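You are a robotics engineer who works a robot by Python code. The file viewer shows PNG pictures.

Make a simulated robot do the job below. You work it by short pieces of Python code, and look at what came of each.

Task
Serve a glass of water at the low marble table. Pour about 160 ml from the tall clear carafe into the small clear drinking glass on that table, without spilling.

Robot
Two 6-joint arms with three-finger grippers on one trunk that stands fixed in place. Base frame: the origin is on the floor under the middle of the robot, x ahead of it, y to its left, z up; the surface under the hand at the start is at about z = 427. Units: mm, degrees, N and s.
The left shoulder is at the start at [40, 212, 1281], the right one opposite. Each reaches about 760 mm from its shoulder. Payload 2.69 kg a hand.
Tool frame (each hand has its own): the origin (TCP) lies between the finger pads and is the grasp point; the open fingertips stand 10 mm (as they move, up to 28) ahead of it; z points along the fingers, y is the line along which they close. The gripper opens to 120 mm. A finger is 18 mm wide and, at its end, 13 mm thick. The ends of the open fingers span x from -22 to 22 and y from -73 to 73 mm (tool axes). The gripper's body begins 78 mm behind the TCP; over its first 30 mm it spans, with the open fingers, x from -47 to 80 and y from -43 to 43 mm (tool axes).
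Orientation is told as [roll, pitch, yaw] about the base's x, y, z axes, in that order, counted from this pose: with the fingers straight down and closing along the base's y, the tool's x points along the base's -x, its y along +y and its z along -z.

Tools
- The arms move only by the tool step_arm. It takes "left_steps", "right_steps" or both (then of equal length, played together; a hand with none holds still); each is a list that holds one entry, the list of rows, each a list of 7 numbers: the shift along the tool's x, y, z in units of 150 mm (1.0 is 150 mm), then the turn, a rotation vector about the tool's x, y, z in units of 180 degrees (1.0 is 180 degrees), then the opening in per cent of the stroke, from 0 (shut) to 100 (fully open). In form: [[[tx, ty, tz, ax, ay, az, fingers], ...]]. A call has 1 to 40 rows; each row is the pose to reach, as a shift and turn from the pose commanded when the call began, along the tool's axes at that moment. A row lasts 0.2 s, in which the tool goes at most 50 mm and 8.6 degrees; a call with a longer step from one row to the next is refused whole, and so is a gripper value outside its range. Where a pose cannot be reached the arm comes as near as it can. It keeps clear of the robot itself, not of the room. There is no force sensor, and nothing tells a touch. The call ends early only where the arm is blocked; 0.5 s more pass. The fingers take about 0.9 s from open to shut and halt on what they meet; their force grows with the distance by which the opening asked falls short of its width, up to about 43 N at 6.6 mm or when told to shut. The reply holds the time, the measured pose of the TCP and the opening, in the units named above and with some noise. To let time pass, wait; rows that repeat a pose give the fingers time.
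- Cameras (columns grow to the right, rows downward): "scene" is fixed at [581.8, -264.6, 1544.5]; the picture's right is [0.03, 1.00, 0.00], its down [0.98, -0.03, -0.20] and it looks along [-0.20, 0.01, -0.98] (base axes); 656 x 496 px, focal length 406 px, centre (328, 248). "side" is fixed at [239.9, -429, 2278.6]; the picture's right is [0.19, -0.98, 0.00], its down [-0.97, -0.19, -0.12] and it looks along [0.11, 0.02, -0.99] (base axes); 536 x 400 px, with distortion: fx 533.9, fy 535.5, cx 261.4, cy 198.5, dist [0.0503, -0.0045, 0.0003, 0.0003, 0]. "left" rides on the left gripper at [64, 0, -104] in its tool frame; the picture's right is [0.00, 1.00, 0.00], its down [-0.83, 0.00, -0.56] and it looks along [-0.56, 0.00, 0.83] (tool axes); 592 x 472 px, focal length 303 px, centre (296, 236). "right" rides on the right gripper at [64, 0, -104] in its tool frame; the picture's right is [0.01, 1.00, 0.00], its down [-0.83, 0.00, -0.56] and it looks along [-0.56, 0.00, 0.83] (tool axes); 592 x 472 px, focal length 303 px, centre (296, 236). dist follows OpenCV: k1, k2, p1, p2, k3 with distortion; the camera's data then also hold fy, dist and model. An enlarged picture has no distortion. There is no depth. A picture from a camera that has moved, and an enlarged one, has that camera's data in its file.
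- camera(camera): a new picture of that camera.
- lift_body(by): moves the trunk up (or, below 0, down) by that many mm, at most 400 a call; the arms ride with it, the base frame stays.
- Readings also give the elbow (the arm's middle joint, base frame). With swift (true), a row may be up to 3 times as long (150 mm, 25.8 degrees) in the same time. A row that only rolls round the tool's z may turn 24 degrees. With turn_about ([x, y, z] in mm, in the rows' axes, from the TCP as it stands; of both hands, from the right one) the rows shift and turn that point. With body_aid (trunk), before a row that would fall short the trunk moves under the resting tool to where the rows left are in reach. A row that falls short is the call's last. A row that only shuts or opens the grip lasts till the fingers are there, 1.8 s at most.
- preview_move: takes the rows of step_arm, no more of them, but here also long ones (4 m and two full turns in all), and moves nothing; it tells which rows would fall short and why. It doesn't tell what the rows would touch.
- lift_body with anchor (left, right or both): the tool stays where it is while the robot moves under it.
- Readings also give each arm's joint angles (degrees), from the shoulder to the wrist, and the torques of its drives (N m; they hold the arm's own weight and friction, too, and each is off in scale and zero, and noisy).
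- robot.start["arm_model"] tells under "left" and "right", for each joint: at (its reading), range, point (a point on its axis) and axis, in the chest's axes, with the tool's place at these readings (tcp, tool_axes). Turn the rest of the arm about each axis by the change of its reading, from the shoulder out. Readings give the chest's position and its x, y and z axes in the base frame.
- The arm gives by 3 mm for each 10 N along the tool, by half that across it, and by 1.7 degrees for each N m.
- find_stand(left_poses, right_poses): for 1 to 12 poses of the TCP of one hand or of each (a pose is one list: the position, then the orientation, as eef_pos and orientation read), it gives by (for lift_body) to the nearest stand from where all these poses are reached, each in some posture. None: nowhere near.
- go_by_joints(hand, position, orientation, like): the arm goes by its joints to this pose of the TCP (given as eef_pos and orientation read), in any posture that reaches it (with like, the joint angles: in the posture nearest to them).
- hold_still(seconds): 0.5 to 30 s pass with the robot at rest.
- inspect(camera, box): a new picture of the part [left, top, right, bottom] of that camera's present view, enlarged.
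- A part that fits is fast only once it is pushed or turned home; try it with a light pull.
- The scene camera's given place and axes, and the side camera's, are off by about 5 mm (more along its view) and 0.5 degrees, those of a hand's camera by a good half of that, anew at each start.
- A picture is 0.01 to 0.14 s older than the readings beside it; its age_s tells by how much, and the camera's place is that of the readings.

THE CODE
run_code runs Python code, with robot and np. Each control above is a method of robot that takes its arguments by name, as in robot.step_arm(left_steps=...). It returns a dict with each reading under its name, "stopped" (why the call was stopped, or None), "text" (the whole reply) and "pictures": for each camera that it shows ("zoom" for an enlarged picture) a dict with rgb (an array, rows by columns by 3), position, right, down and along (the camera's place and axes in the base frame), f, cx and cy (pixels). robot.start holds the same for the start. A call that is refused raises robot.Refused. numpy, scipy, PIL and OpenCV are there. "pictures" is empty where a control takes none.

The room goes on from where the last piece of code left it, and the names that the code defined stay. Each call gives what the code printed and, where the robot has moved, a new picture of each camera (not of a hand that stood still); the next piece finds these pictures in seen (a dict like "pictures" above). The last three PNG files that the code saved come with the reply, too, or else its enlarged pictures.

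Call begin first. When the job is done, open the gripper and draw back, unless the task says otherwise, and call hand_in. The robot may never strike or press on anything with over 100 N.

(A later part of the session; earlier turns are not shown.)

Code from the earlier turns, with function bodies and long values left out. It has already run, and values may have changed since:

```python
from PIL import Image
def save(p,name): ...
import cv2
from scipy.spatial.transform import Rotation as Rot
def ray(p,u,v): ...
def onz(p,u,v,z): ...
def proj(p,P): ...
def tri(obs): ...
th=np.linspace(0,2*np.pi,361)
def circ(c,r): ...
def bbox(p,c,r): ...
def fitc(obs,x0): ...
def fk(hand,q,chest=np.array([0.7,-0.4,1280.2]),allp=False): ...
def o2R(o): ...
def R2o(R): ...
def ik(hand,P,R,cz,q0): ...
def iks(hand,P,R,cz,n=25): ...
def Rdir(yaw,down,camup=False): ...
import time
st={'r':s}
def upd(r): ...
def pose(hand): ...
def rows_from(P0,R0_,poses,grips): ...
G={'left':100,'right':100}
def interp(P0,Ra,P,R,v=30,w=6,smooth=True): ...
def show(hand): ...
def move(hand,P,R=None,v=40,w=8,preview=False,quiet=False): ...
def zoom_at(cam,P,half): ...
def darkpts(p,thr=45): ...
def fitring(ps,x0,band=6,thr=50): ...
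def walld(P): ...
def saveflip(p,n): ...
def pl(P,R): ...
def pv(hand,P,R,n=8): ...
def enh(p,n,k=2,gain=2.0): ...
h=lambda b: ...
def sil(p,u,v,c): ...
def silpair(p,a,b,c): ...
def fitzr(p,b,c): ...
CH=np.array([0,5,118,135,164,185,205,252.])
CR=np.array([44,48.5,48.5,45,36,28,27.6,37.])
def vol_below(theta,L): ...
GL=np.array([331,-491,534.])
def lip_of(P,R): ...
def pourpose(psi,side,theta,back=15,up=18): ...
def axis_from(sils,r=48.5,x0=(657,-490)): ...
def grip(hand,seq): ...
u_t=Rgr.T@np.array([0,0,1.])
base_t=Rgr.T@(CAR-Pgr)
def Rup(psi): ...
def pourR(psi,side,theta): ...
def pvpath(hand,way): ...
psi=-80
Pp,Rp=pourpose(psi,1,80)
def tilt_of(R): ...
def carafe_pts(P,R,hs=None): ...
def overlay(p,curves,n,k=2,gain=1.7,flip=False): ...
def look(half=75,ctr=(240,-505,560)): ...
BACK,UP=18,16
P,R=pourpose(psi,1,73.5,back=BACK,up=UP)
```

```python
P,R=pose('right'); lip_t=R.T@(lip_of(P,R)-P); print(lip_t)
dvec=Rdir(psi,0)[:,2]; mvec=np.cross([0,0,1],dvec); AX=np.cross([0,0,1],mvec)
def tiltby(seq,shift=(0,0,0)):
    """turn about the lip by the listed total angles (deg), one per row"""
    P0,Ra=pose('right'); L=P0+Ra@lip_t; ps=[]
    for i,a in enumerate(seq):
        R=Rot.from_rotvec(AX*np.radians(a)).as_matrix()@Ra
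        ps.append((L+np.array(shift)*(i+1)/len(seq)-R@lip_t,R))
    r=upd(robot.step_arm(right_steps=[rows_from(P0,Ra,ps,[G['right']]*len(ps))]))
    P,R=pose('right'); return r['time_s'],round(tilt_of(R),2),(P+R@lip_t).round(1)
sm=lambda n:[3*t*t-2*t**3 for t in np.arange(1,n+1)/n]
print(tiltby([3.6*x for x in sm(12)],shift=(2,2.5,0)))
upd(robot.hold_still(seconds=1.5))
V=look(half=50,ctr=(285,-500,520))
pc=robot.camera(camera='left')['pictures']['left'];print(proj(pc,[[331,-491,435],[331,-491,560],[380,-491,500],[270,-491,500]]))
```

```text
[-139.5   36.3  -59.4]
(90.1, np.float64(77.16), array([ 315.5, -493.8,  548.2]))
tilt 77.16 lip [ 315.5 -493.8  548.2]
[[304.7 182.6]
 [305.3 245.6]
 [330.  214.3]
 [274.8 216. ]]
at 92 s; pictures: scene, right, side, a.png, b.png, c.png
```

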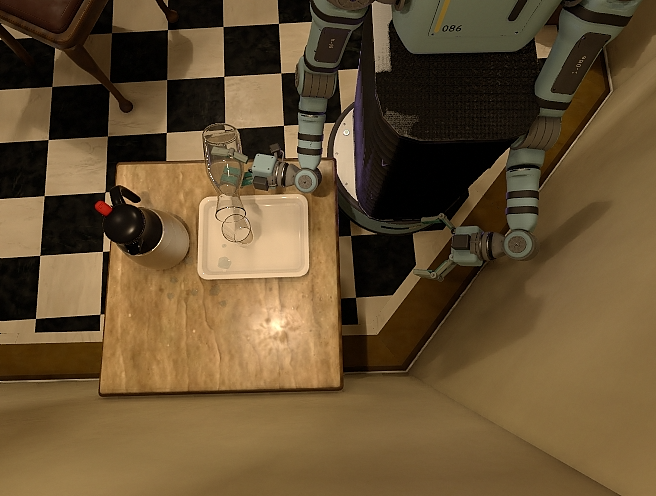

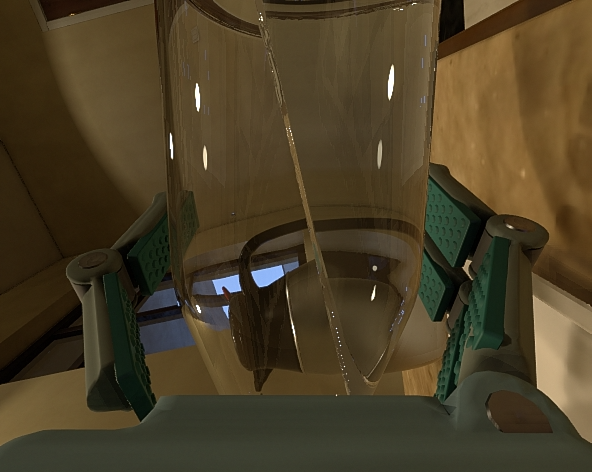

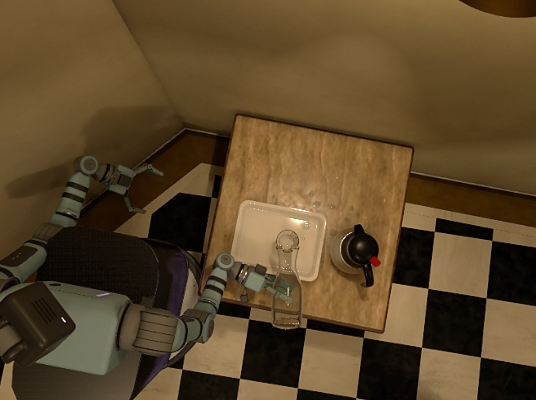

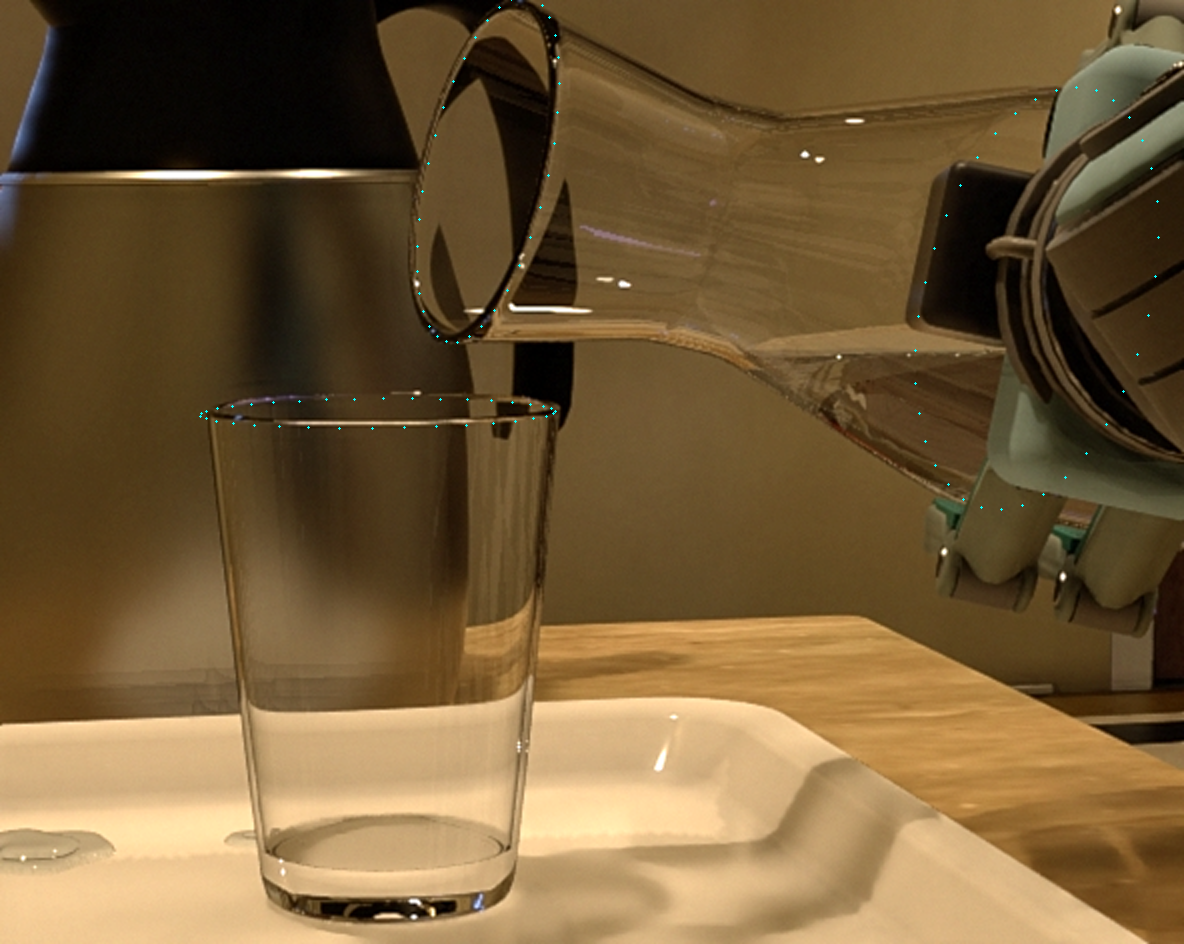

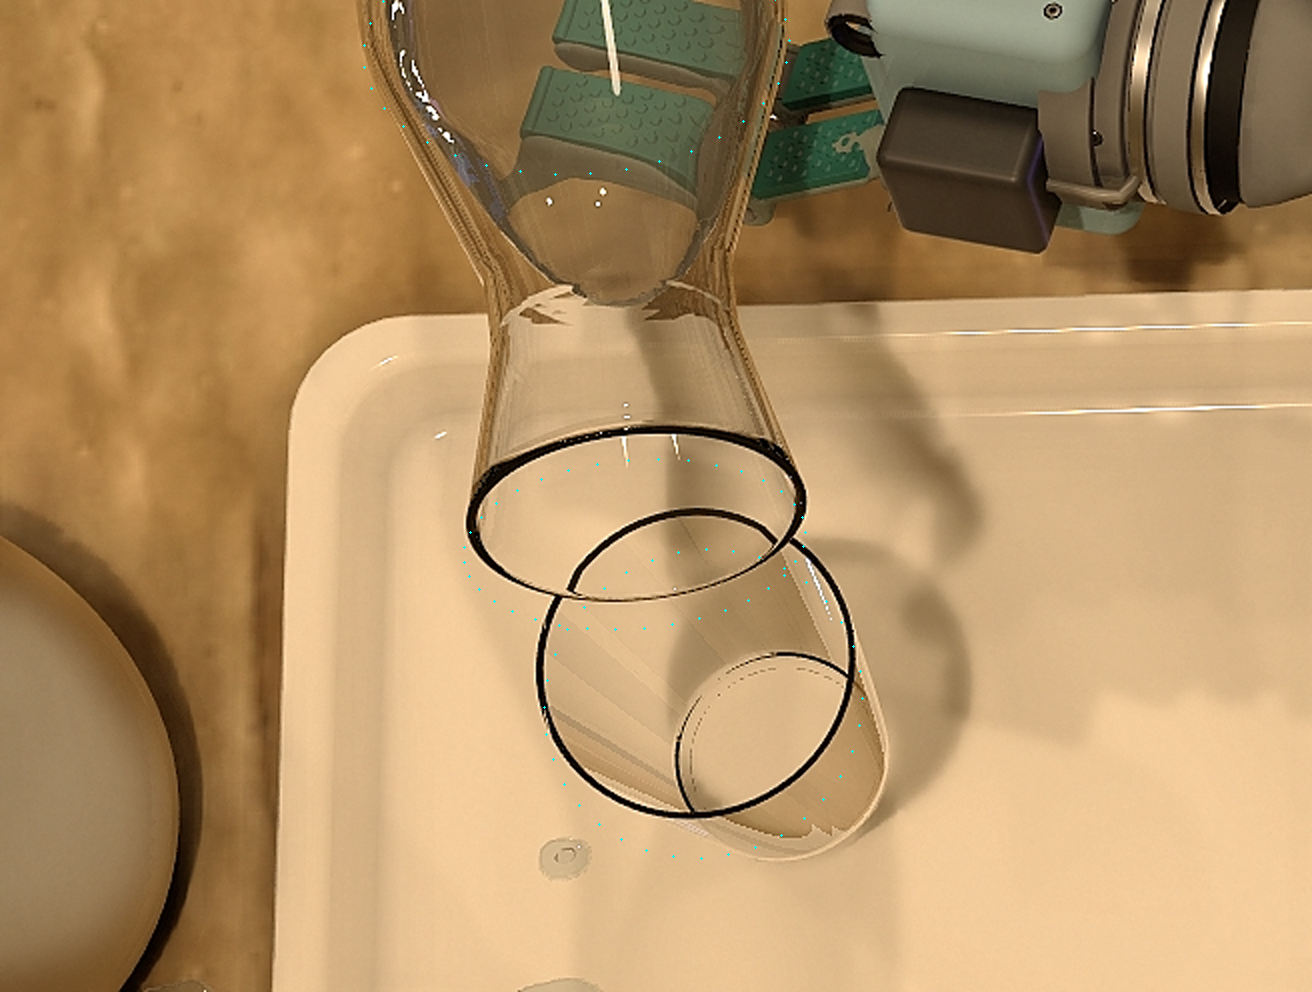

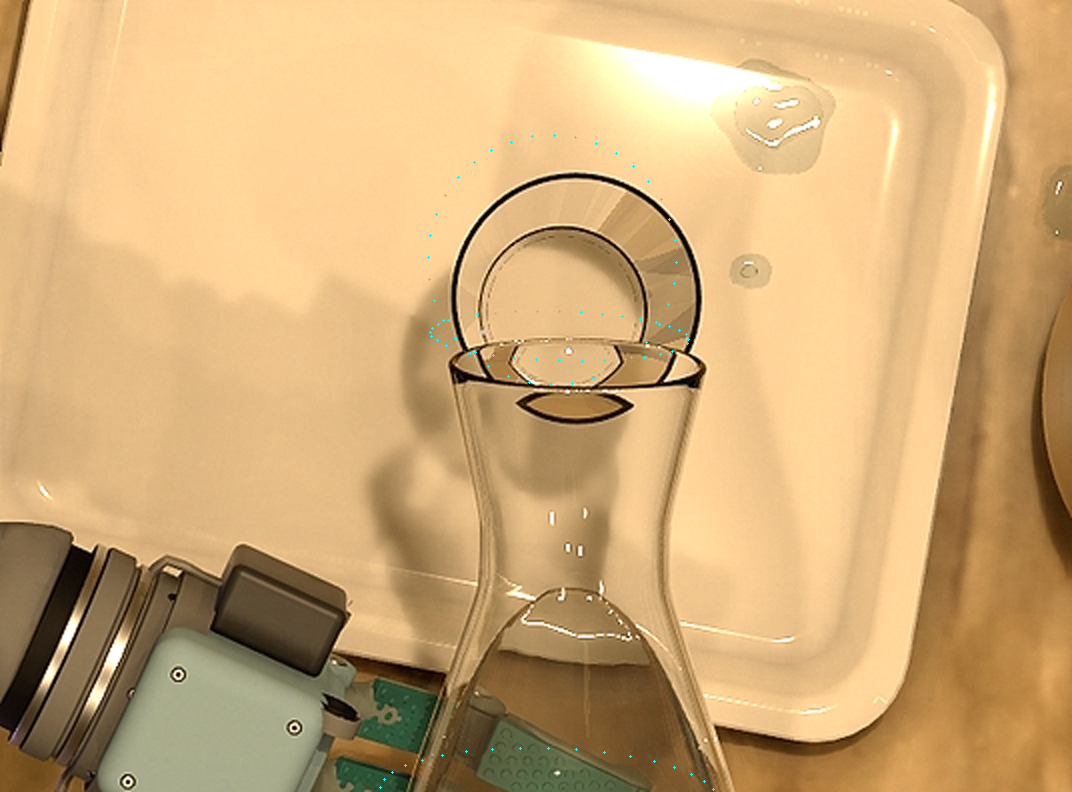

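```python
BOX=[250,170,350,250]
def snap():
    r=robot.inspect(camera='left',box=BOX); return r['pictures']['zoom']
REF=snap()
fr=[]
t0=time.time()
print(tiltby([5.0*x for x in sm(7)]),time.time()-t0)
for i in range(3):
    fr.append(snap()); print(time.time()-t0)
    r=upd(robot.hold_still(seconds=0.5)); print(r['time_s'])
fr.append(snap())
print(tiltby([-5.5*x for x in sm(4)]),time.time()-t0)
fr.append(snap())
upd(robot.hold_still(seconds=2));fr.append(snap())
def sheet(fr,n,cols=3,gain=1.7):
    ims=[np.clip(f['rgb'][::-1,::-1].astype(float)*gain,0,255).astype(np.uint8) for f in fr]
    while len(ims)%cols: ims.append(np.zeros_like(ims[0]))
    Image.fromarray(np.vstack([np.hstack(ims[i:i+cols]) for i in range(0,len(ims),cols)])).save(n)
sheet(fr,'s.png')
overlay(fr[-1],[],'a.png',flip=True)
b=zoom_at('scene',(290,-495,500),45);overlay(b,[],'b.png',gain=1.2)
```

```text
(93.8, np.float64(82.3), array([ 316.6, -492.9,  547.3])) 17.24018168449402
20.53066062927246
94.5
31.665340423583984
95.3
42.16051411628723
96.0
(97.4, np.float64(76.58), array([ 316.3, -492.3,  549. ])) 68.18790912628174
at 100 s; pictures: scene, side, s.png, a.png, b.png
```

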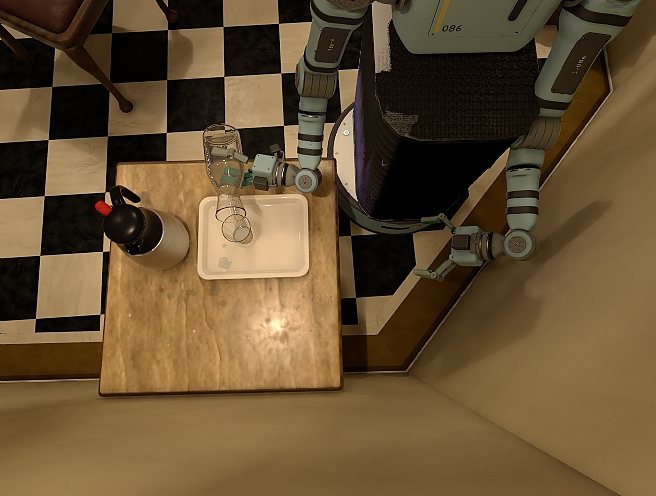

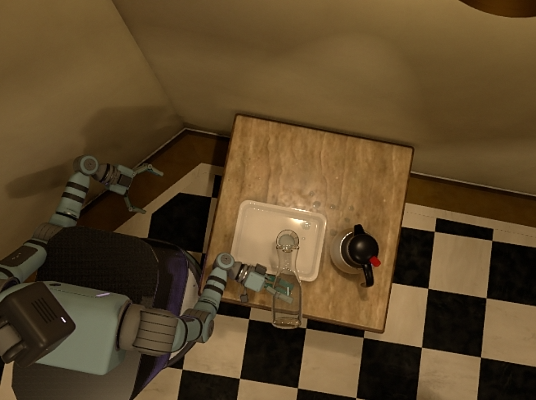

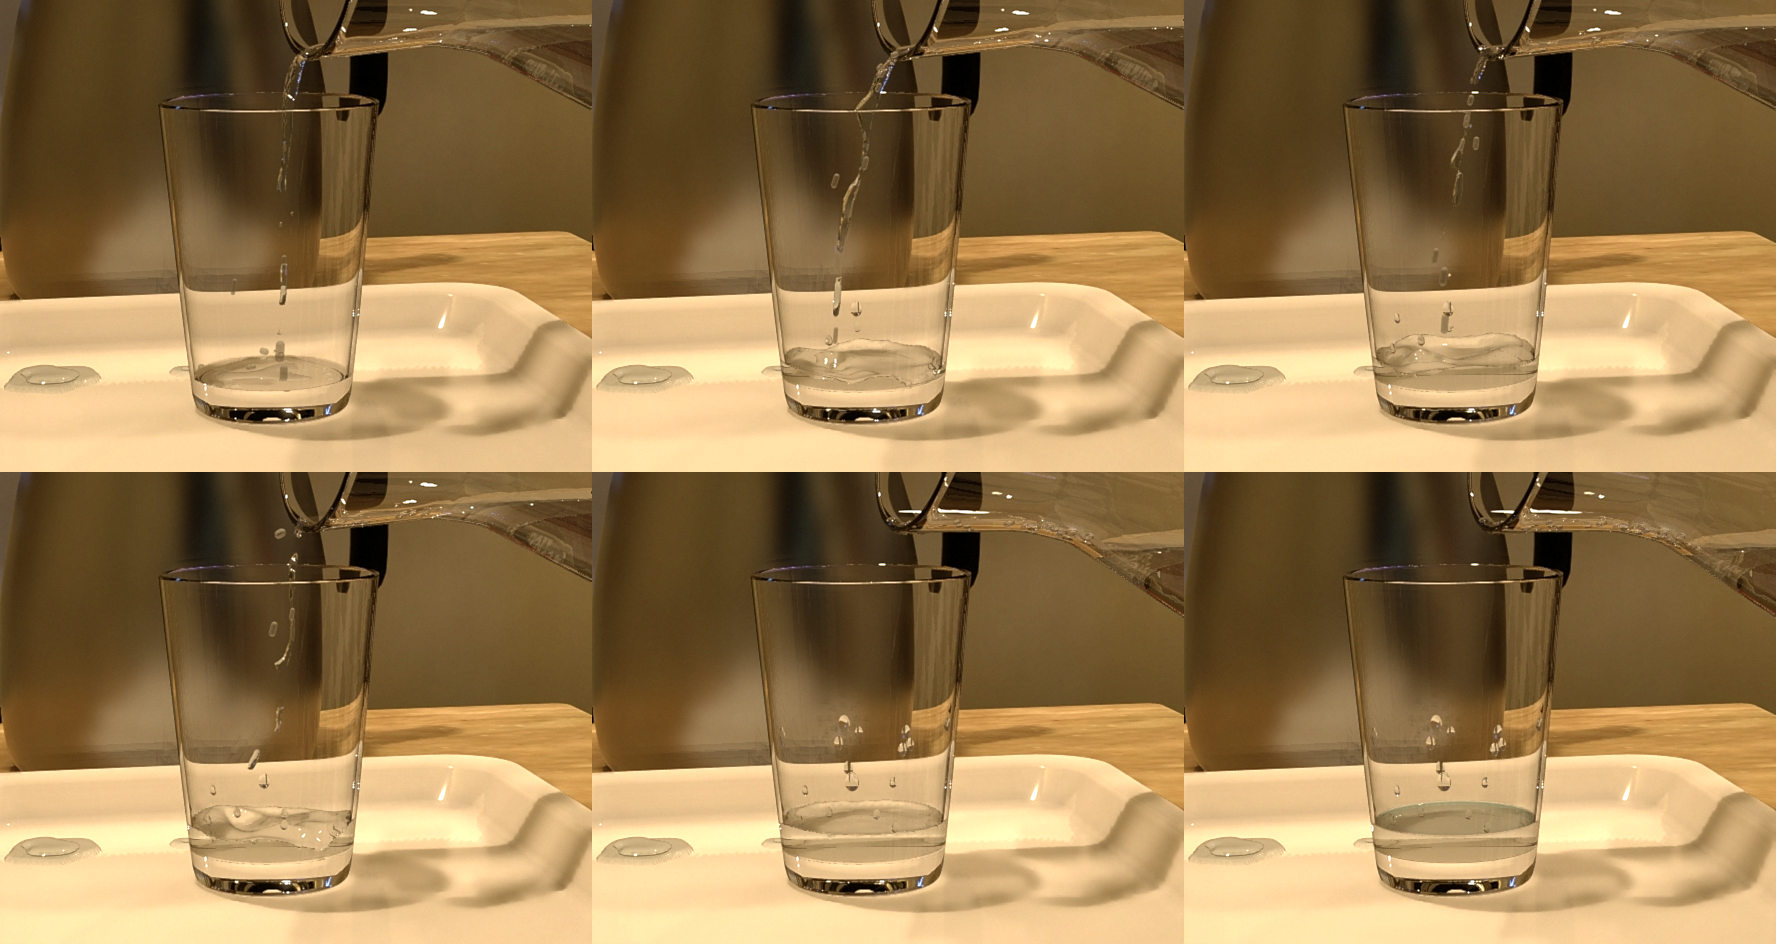

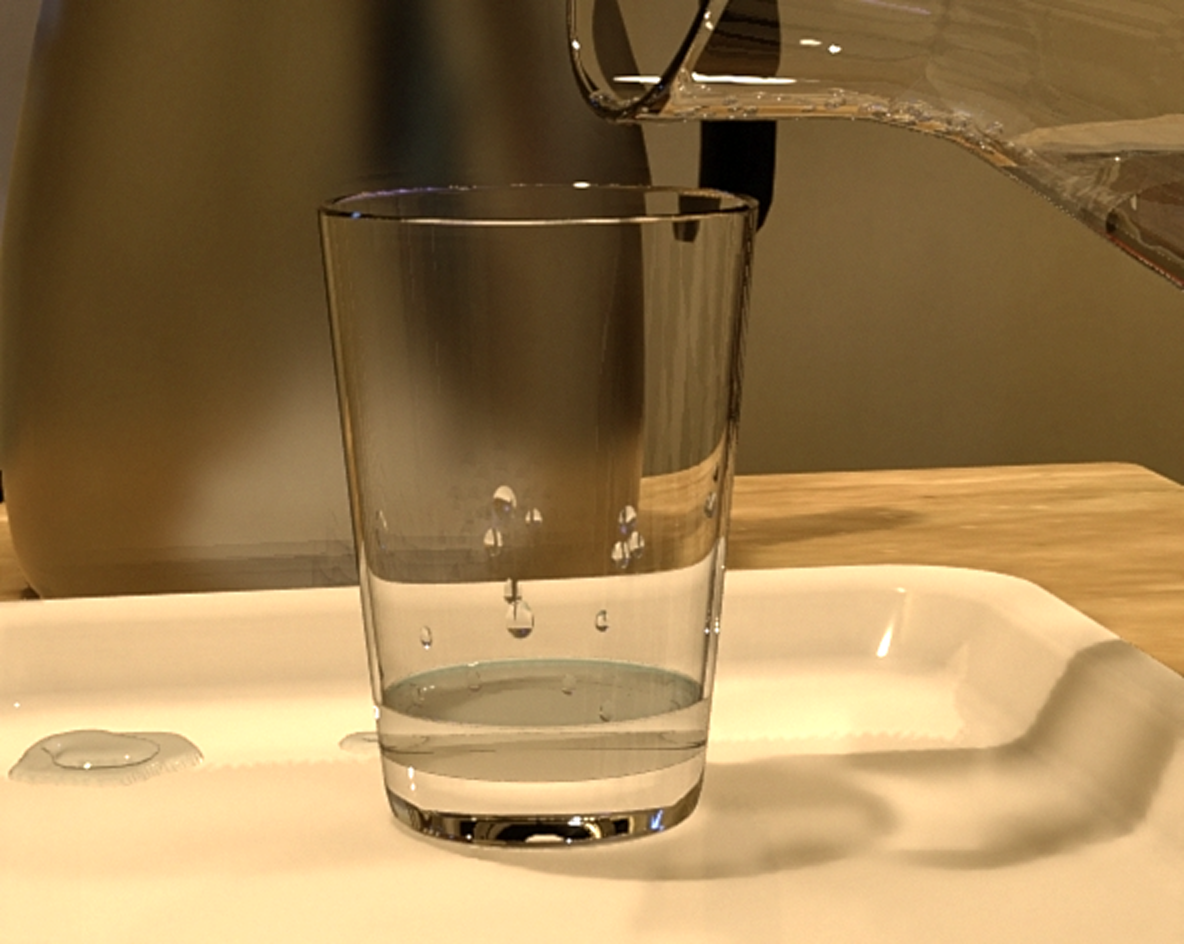

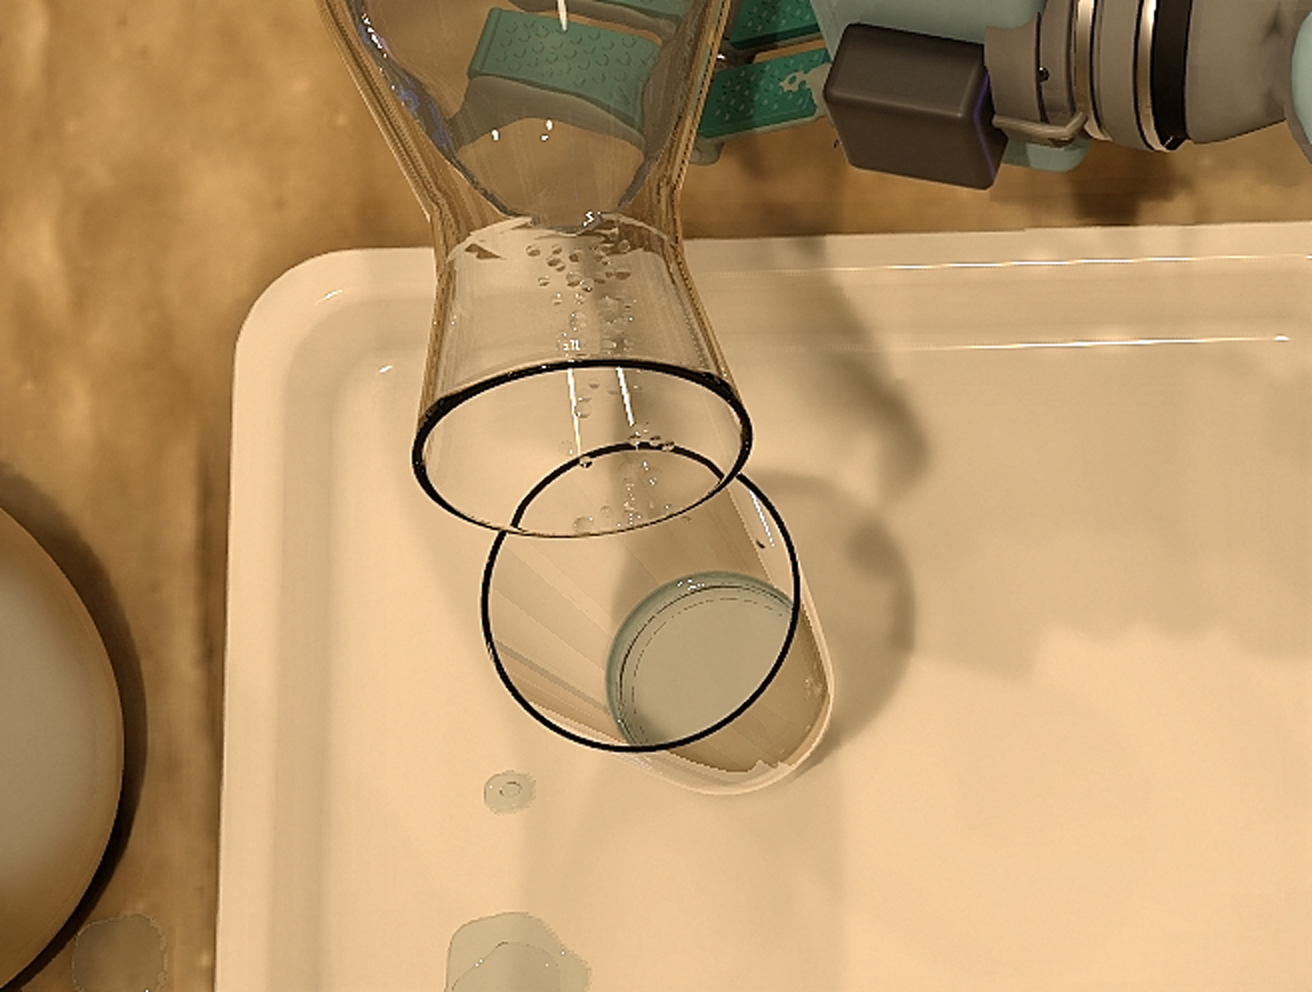

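```python
def unflip(b): return [(1184-b[1])/2,(1184-b[0])/2,(944-b[3])/2,(944-b[2])/2]
def gvol(hh_,r0=25.5,k=0.101): 
    r1=r0+k*hh_; return np.pi*hh_/3*(r0*r0+r0*r1+r1*r1)/1000
print('rim',fitzr(fr[-1],unflip([318,759,184,221]),GL))
x,res=fitzr(fr[-1],unflip([383,704,658,727]),GL);print(x,res,gvol(x[0]-440.5))
fr=[]
print(tiltby([3.0*x for x in sm(6)],shift=(0,-1,-3)))
print(tiltby([4.7*x for x in sm(7)]));fr.append(snap())
for i in range(3):
    print(tiltby([0.15,0.3,0.45,0.6]));fr.append(snap())
print(tiltby([-7.5*x for x in sm(5)]))
fr.append(snap())
upd(robot.hold_still(seconds=2.5));fr.append(snap())
sheet(fr,'s.png')
overlay(fr[-1],[],'a.png',flip=True)
b=zoom_at('scene',(290,-495,500),45);overlay(b,[],'b.png',gain=1.2)
```

```text
rim (array([535.2,  36.6,  -1.3]), array([-0. ,  0. ,  0.2, -0.3]))
[452.8  26.9  -1.3] [ 0.  -0.  -0.2  0.2] 26.477417936705162
(101.3, np.float64(79.52), array([ 315.5, -494.2,  547.2]))
(103.1, np.float64(84.22), array([ 316.5, -493.4,  544.9]))
(104.3, np.float64(84.76), array([ 315.6, -492.6,  545.4]))
(105.6, np.float64(85.43), array([ 315.4, -494.4,  545.6]))
(106.9, np.float64(86.23), array([ 315.8, -492.2,  545.1]))
(108.7, np.float64(78.76), array([ 314.6, -493.8,  545.1]))
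at 111 s; pictures: scene, side, s.png, a.png, b.png
```

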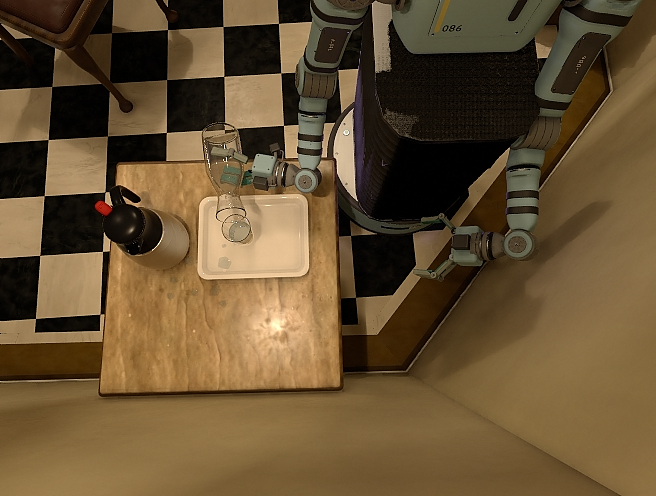

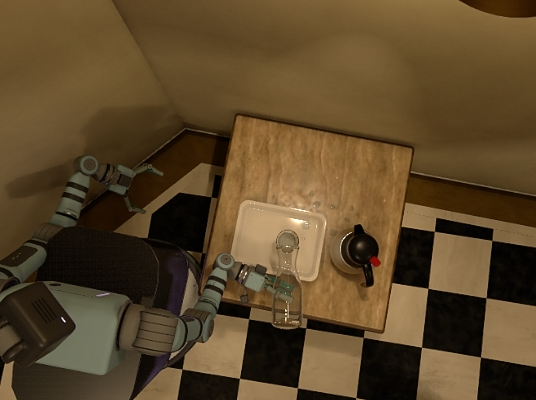

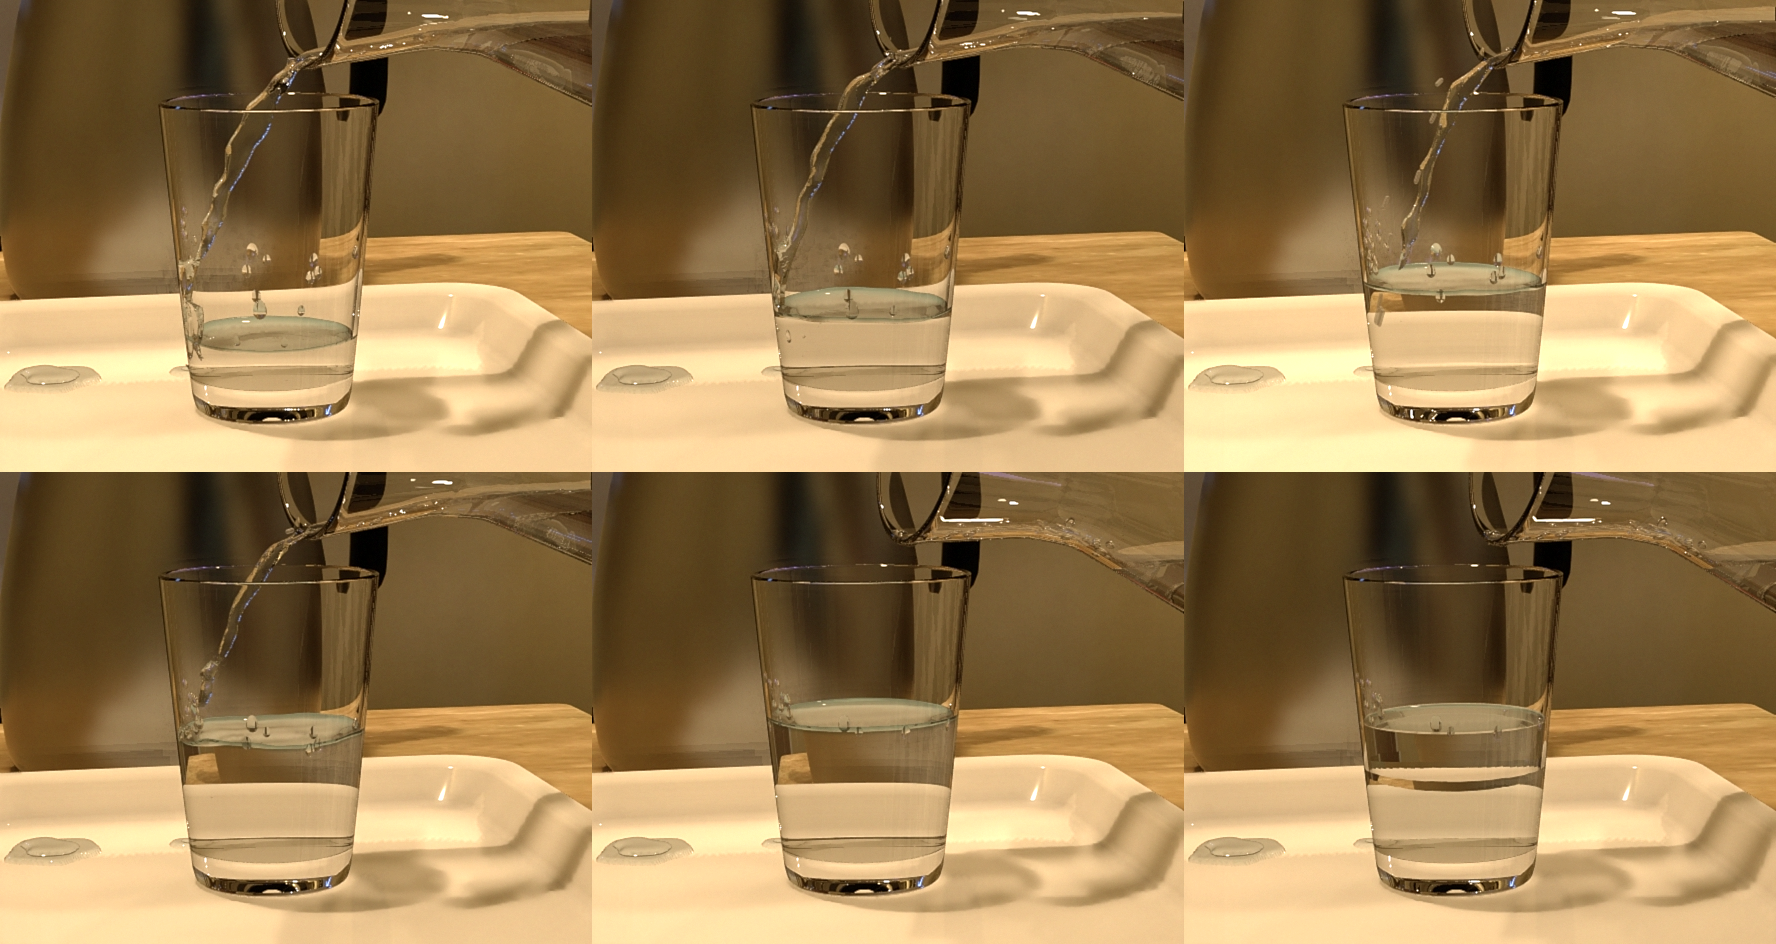

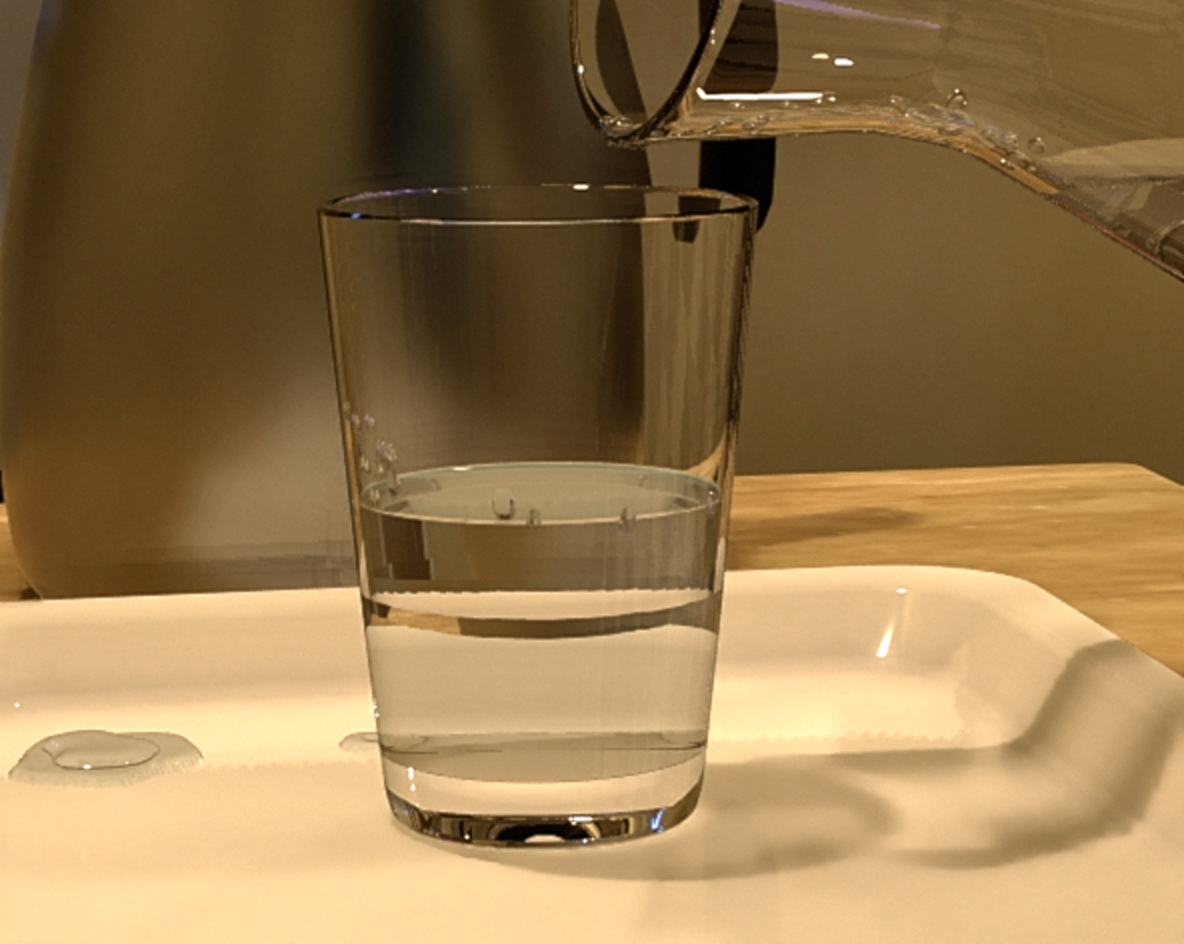

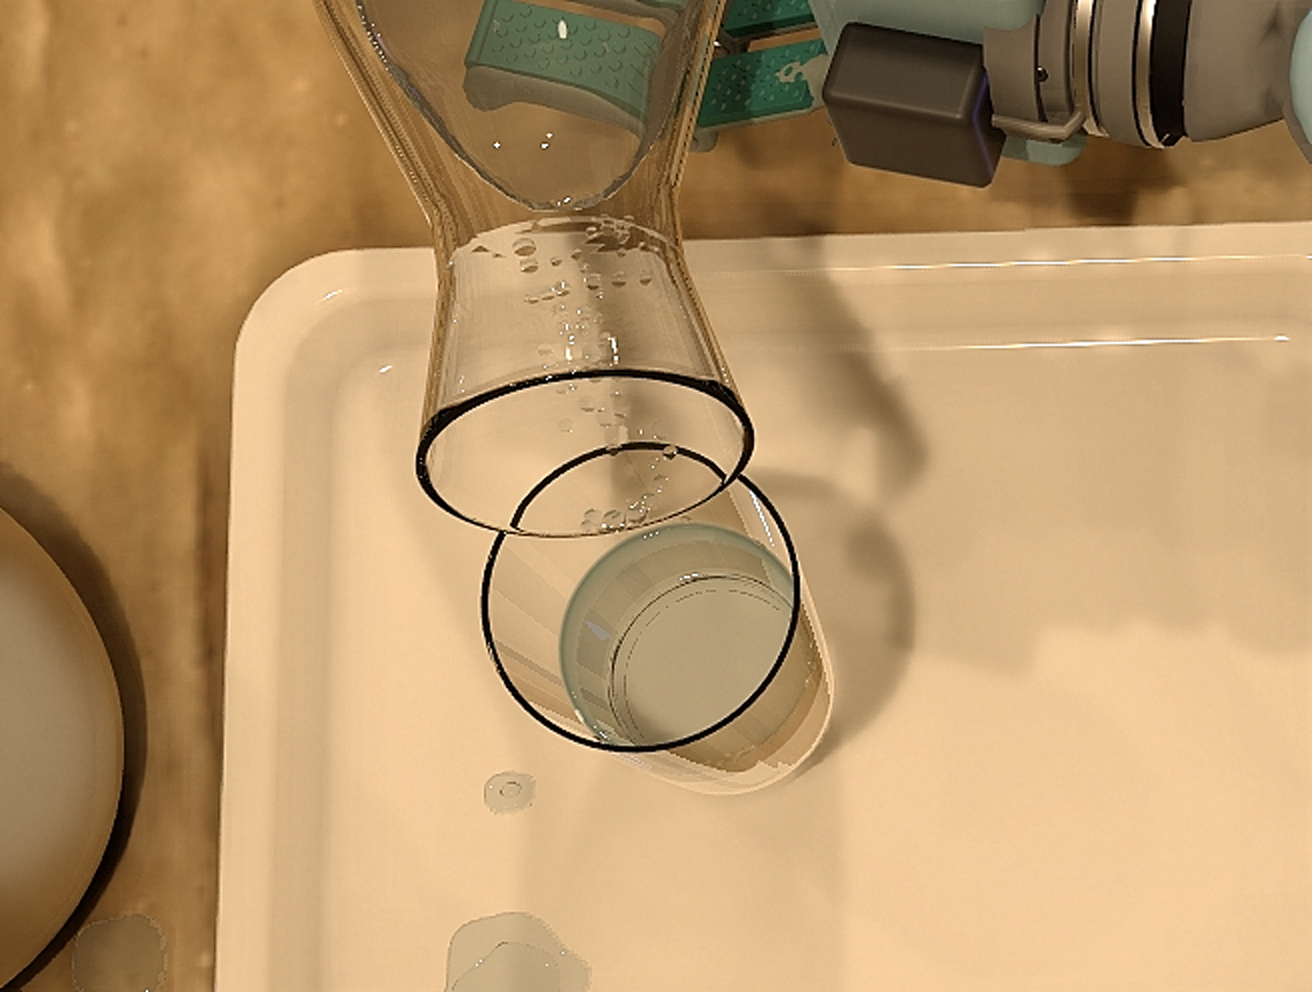

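```python
F2=fr[-1]
x,res=fitzr(F2,unflip([361,721,461,524]),GL);print(x,res)
def front_z(p,vflip,r,uflip=545):
    o,d=ray(p,(1184-uflip)/2,(944-vflip)/2); t=(np.hypot(*(GL[:2]-o[:2]))-r)/np.hypot(*d[:2]); return (o+t*d)[2]
print('floor front',front_z(F2,781,24),front_z(F2,781,25.5),'outer bottom',front_z(F2,848,25),'level front',front_z(F2,524,30.2),'rim front',front_z(F2,221,36))
for z0 in [440.5,441.5,442.5]: print(z0,gvol(x[0]-z0,r0=25.6,k=0.1))
im=REF['rgb'][::-1,::-1][330:440,170:380]; Image.fromarray(cv2.resize(np.clip(im*1.5,0,255).astype(np.uint8),None,fx=6,fy=6,interpolation=cv2.INTER_CUBIC)).save('a.png')
im=F2['rgb'][::-1,::-1][200:440,150:400]; Image.fromarray(cv2.resize(np.clip(im*1.6,0,255).astype(np.uint8),None,fx=4,fy=4,interpolation=cv2.INTER_CUBIC)).save('b.png')
```

```text
[486.8  30.1  -1.2] [-0.2  0.2  1.1 -1.2]
floor front 443.46303946707656 443.83202360113785 outer bottom 432.74962032862294 level front 486.37238706735434 rim front 535.1246888976954
440.5 113.48964590953074
441.5 110.62894632937956
442.5 107.78717544359732
at 111 s; pictures: a.png, b.png
```

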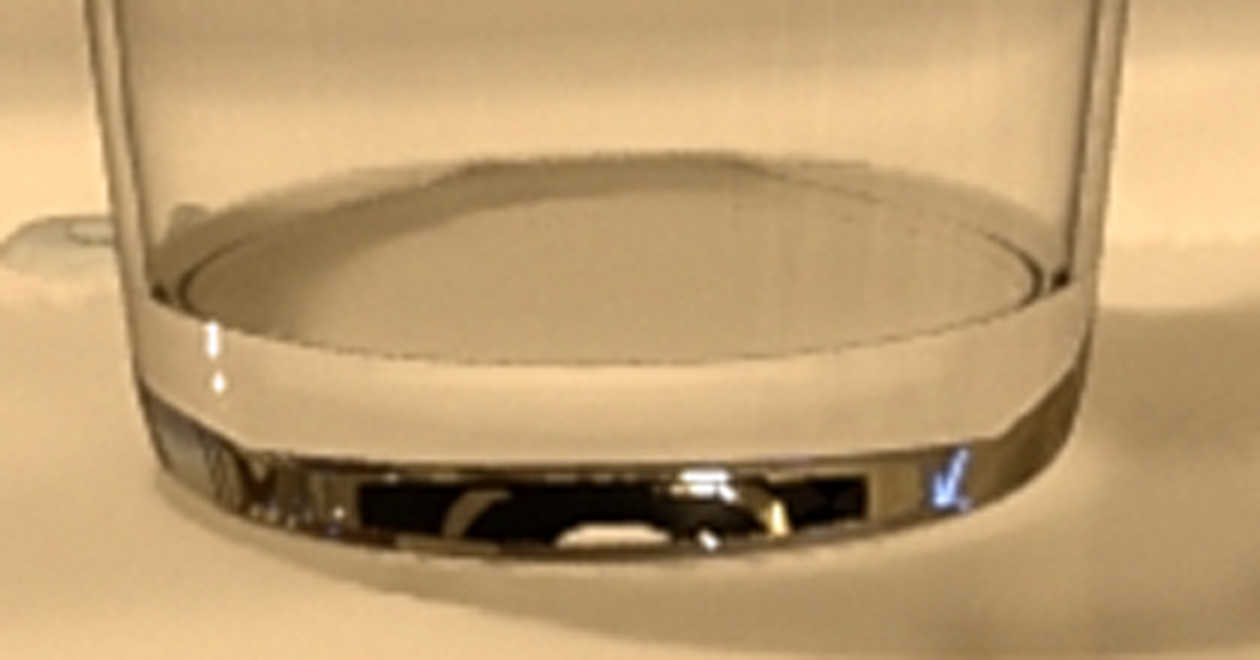

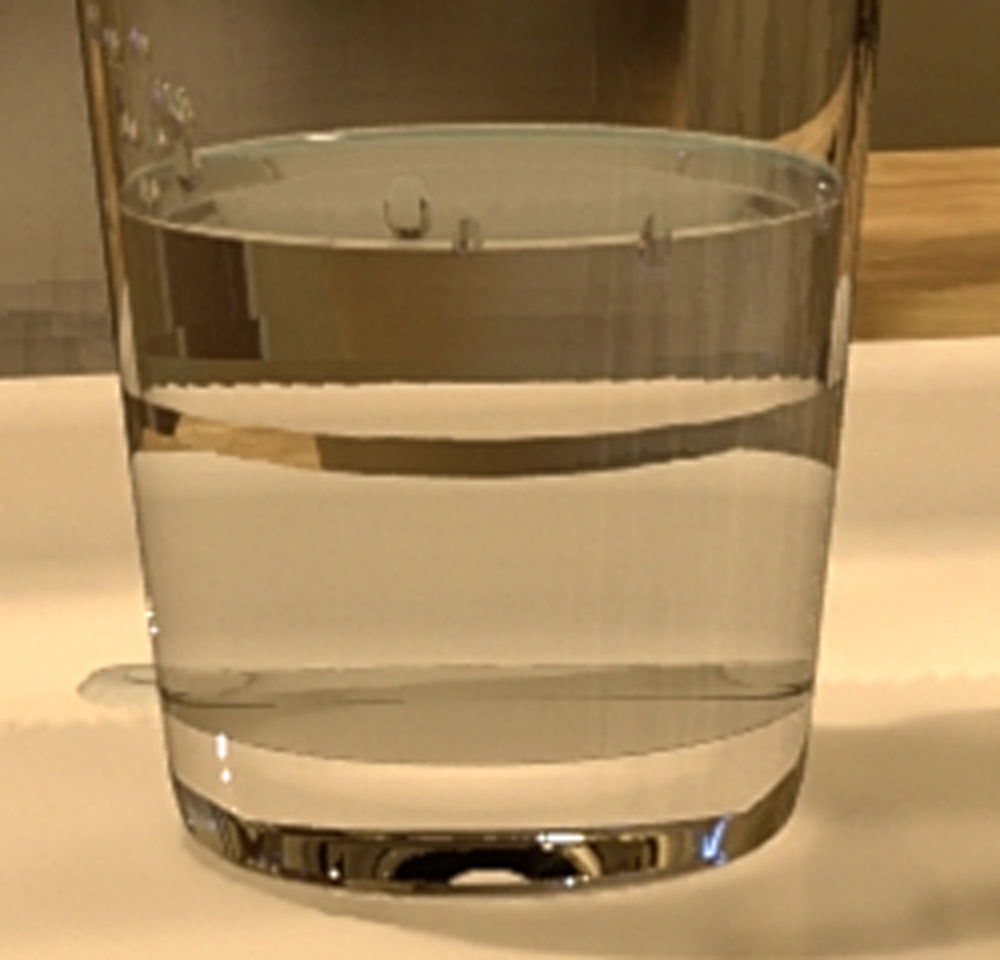

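```python
from scipy.ndimage import gaussian_filter1d
ZF=443.5
def vol_z(z): return gvol(z-ZF,r0=25.7,k=0.1015)
def level(p,dbg=False):
    a=p['rgb'][::-1,::-1].astype(float);b=REF['rgb'][::-1,::-1].astype(float)
    # the surface's far edge is greener than the room behind it
    ga=(a[...,1]+4)/(a[...,0]+4);gb=(b[...,1]+4)/(b[...,0]+4)
    d=gaussian_filter1d(np.median((ga-gb)[:,262:310],axis=1),1.0)
    rows=np.nonzero(d[125:380]>0.05)[0]
    if len(rows)==0: return None
    v=125+rows[0]
    z=480
    for i in range(4):
        r=25.7+0.1015*(z-ZF); z=front_z(p,2*v,-r)
    if dbg: print(v,d[v-4:v+8].round(2)*100)
    return z-0.4,vol_z(z-0.4)
for f in fr: print(np.array(level(f,True)))
print([(z,round(vol_z(z),1)) for z in [486.8,500,502,504,504.6,506]])
```

```text
316 [ 1.  1.  1.  3.  6.  9. 11. 11. 10.  9.  8.  7.]
[457.   29.6]
287 [ 0.  0.  1.  5. 10. 14. 14. 12. 10.  9.  8.  7.]
[467.   53.5]
262 [ 1.  1.  2.  5.  9. 15. 19. 22. 22. 21. 21. 19.]
[475.8  75.9]
241 [-0.  0.  1.  3.  8. 15. 19. 20. 19. 18. 18. 17.]
[483.1  95.8]
225 [-0.  0.  2.  5. 10. 16. 20. 21. 20. 19. 18. 17.]
[488.6 111.1]
230 [-0. -0. -0.  2.  6. 12. 16. 17. 17. 16. 14. 13.]
[486.9 106.4]
[(486.8, 106.1), (500, 145.3), (502, 151.6), (504, 157.9), (504.6, 159.8), (506, 164.3)]
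at 111 s; pictures: none, as the robot has not moved
```

```python
fr=[];log=[]
print(tiltby([3.5*x for x in sm(6)],shift=-3*mvec))
print(tiltby([4.1*x for x in sm(7)]))
last=None
for i in range(16):
    f=snap();fr.append(f);lv=level(f);t=st['r']['time_s'];v=lv[1] if lv else 0
    log.append((t,round(v,1),round(tilt_of(pose('right')[1]),2)))
    rate=10 if len(log)<3 else max(3,(log[-1][1]-log[-3][1])/(log[-1][0]-log[-3][0]))
    if v+min(rate,18)*(0.85+0.35)>=159.5: break
    tl=tilt_of(pose('right')[1])
    step=0.3 if (rate<11 and tl<88.2) else (0.15 if v<135 and tl<88.2 else 0)
    if step: tiltby([step/2,step])
    else: upd(robot.hold_still(seconds=0.5))
print(tiltby([-7.5*x for x in sm(5)]))
upd(robot.hold_still(seconds=4));f=snap();fr.append(f)
for l in log:print(l)
print(level(f))
sheet(fr[-6:],'s.png')
overlay(fr[-1],[],'a.png',flip=True)
b=zoom_at('scene',(290,-495,500),45);overlay(b,[],'b.png',gain=1.2)
```

```text
(112.9, np.float64(82.25), array([ 312.3, -494. ,  545.5]))
(114.6, np.float64(86.27), array([ 312.7, -493.7,  544.3]))
(120.9, np.float64(79.92), array([ 312.2, -493.3,  546.3]))
(114.6, np.float64(113.4), np.float64(86.27))
(115.6, np.float64(124.7), np.float64(86.23))
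(116.8, np.float64(133.8), np.float64(86.94))
(118.1, np.float64(145.8), np.float64(86.94))
(119.2, np.float64(154.8), np.float64(87.23))
(np.float64(503.6543045888189), np.float64(156.82189544364482))
at 125 s; pictures: scene, right, side, s.png, a.png, b.png
```

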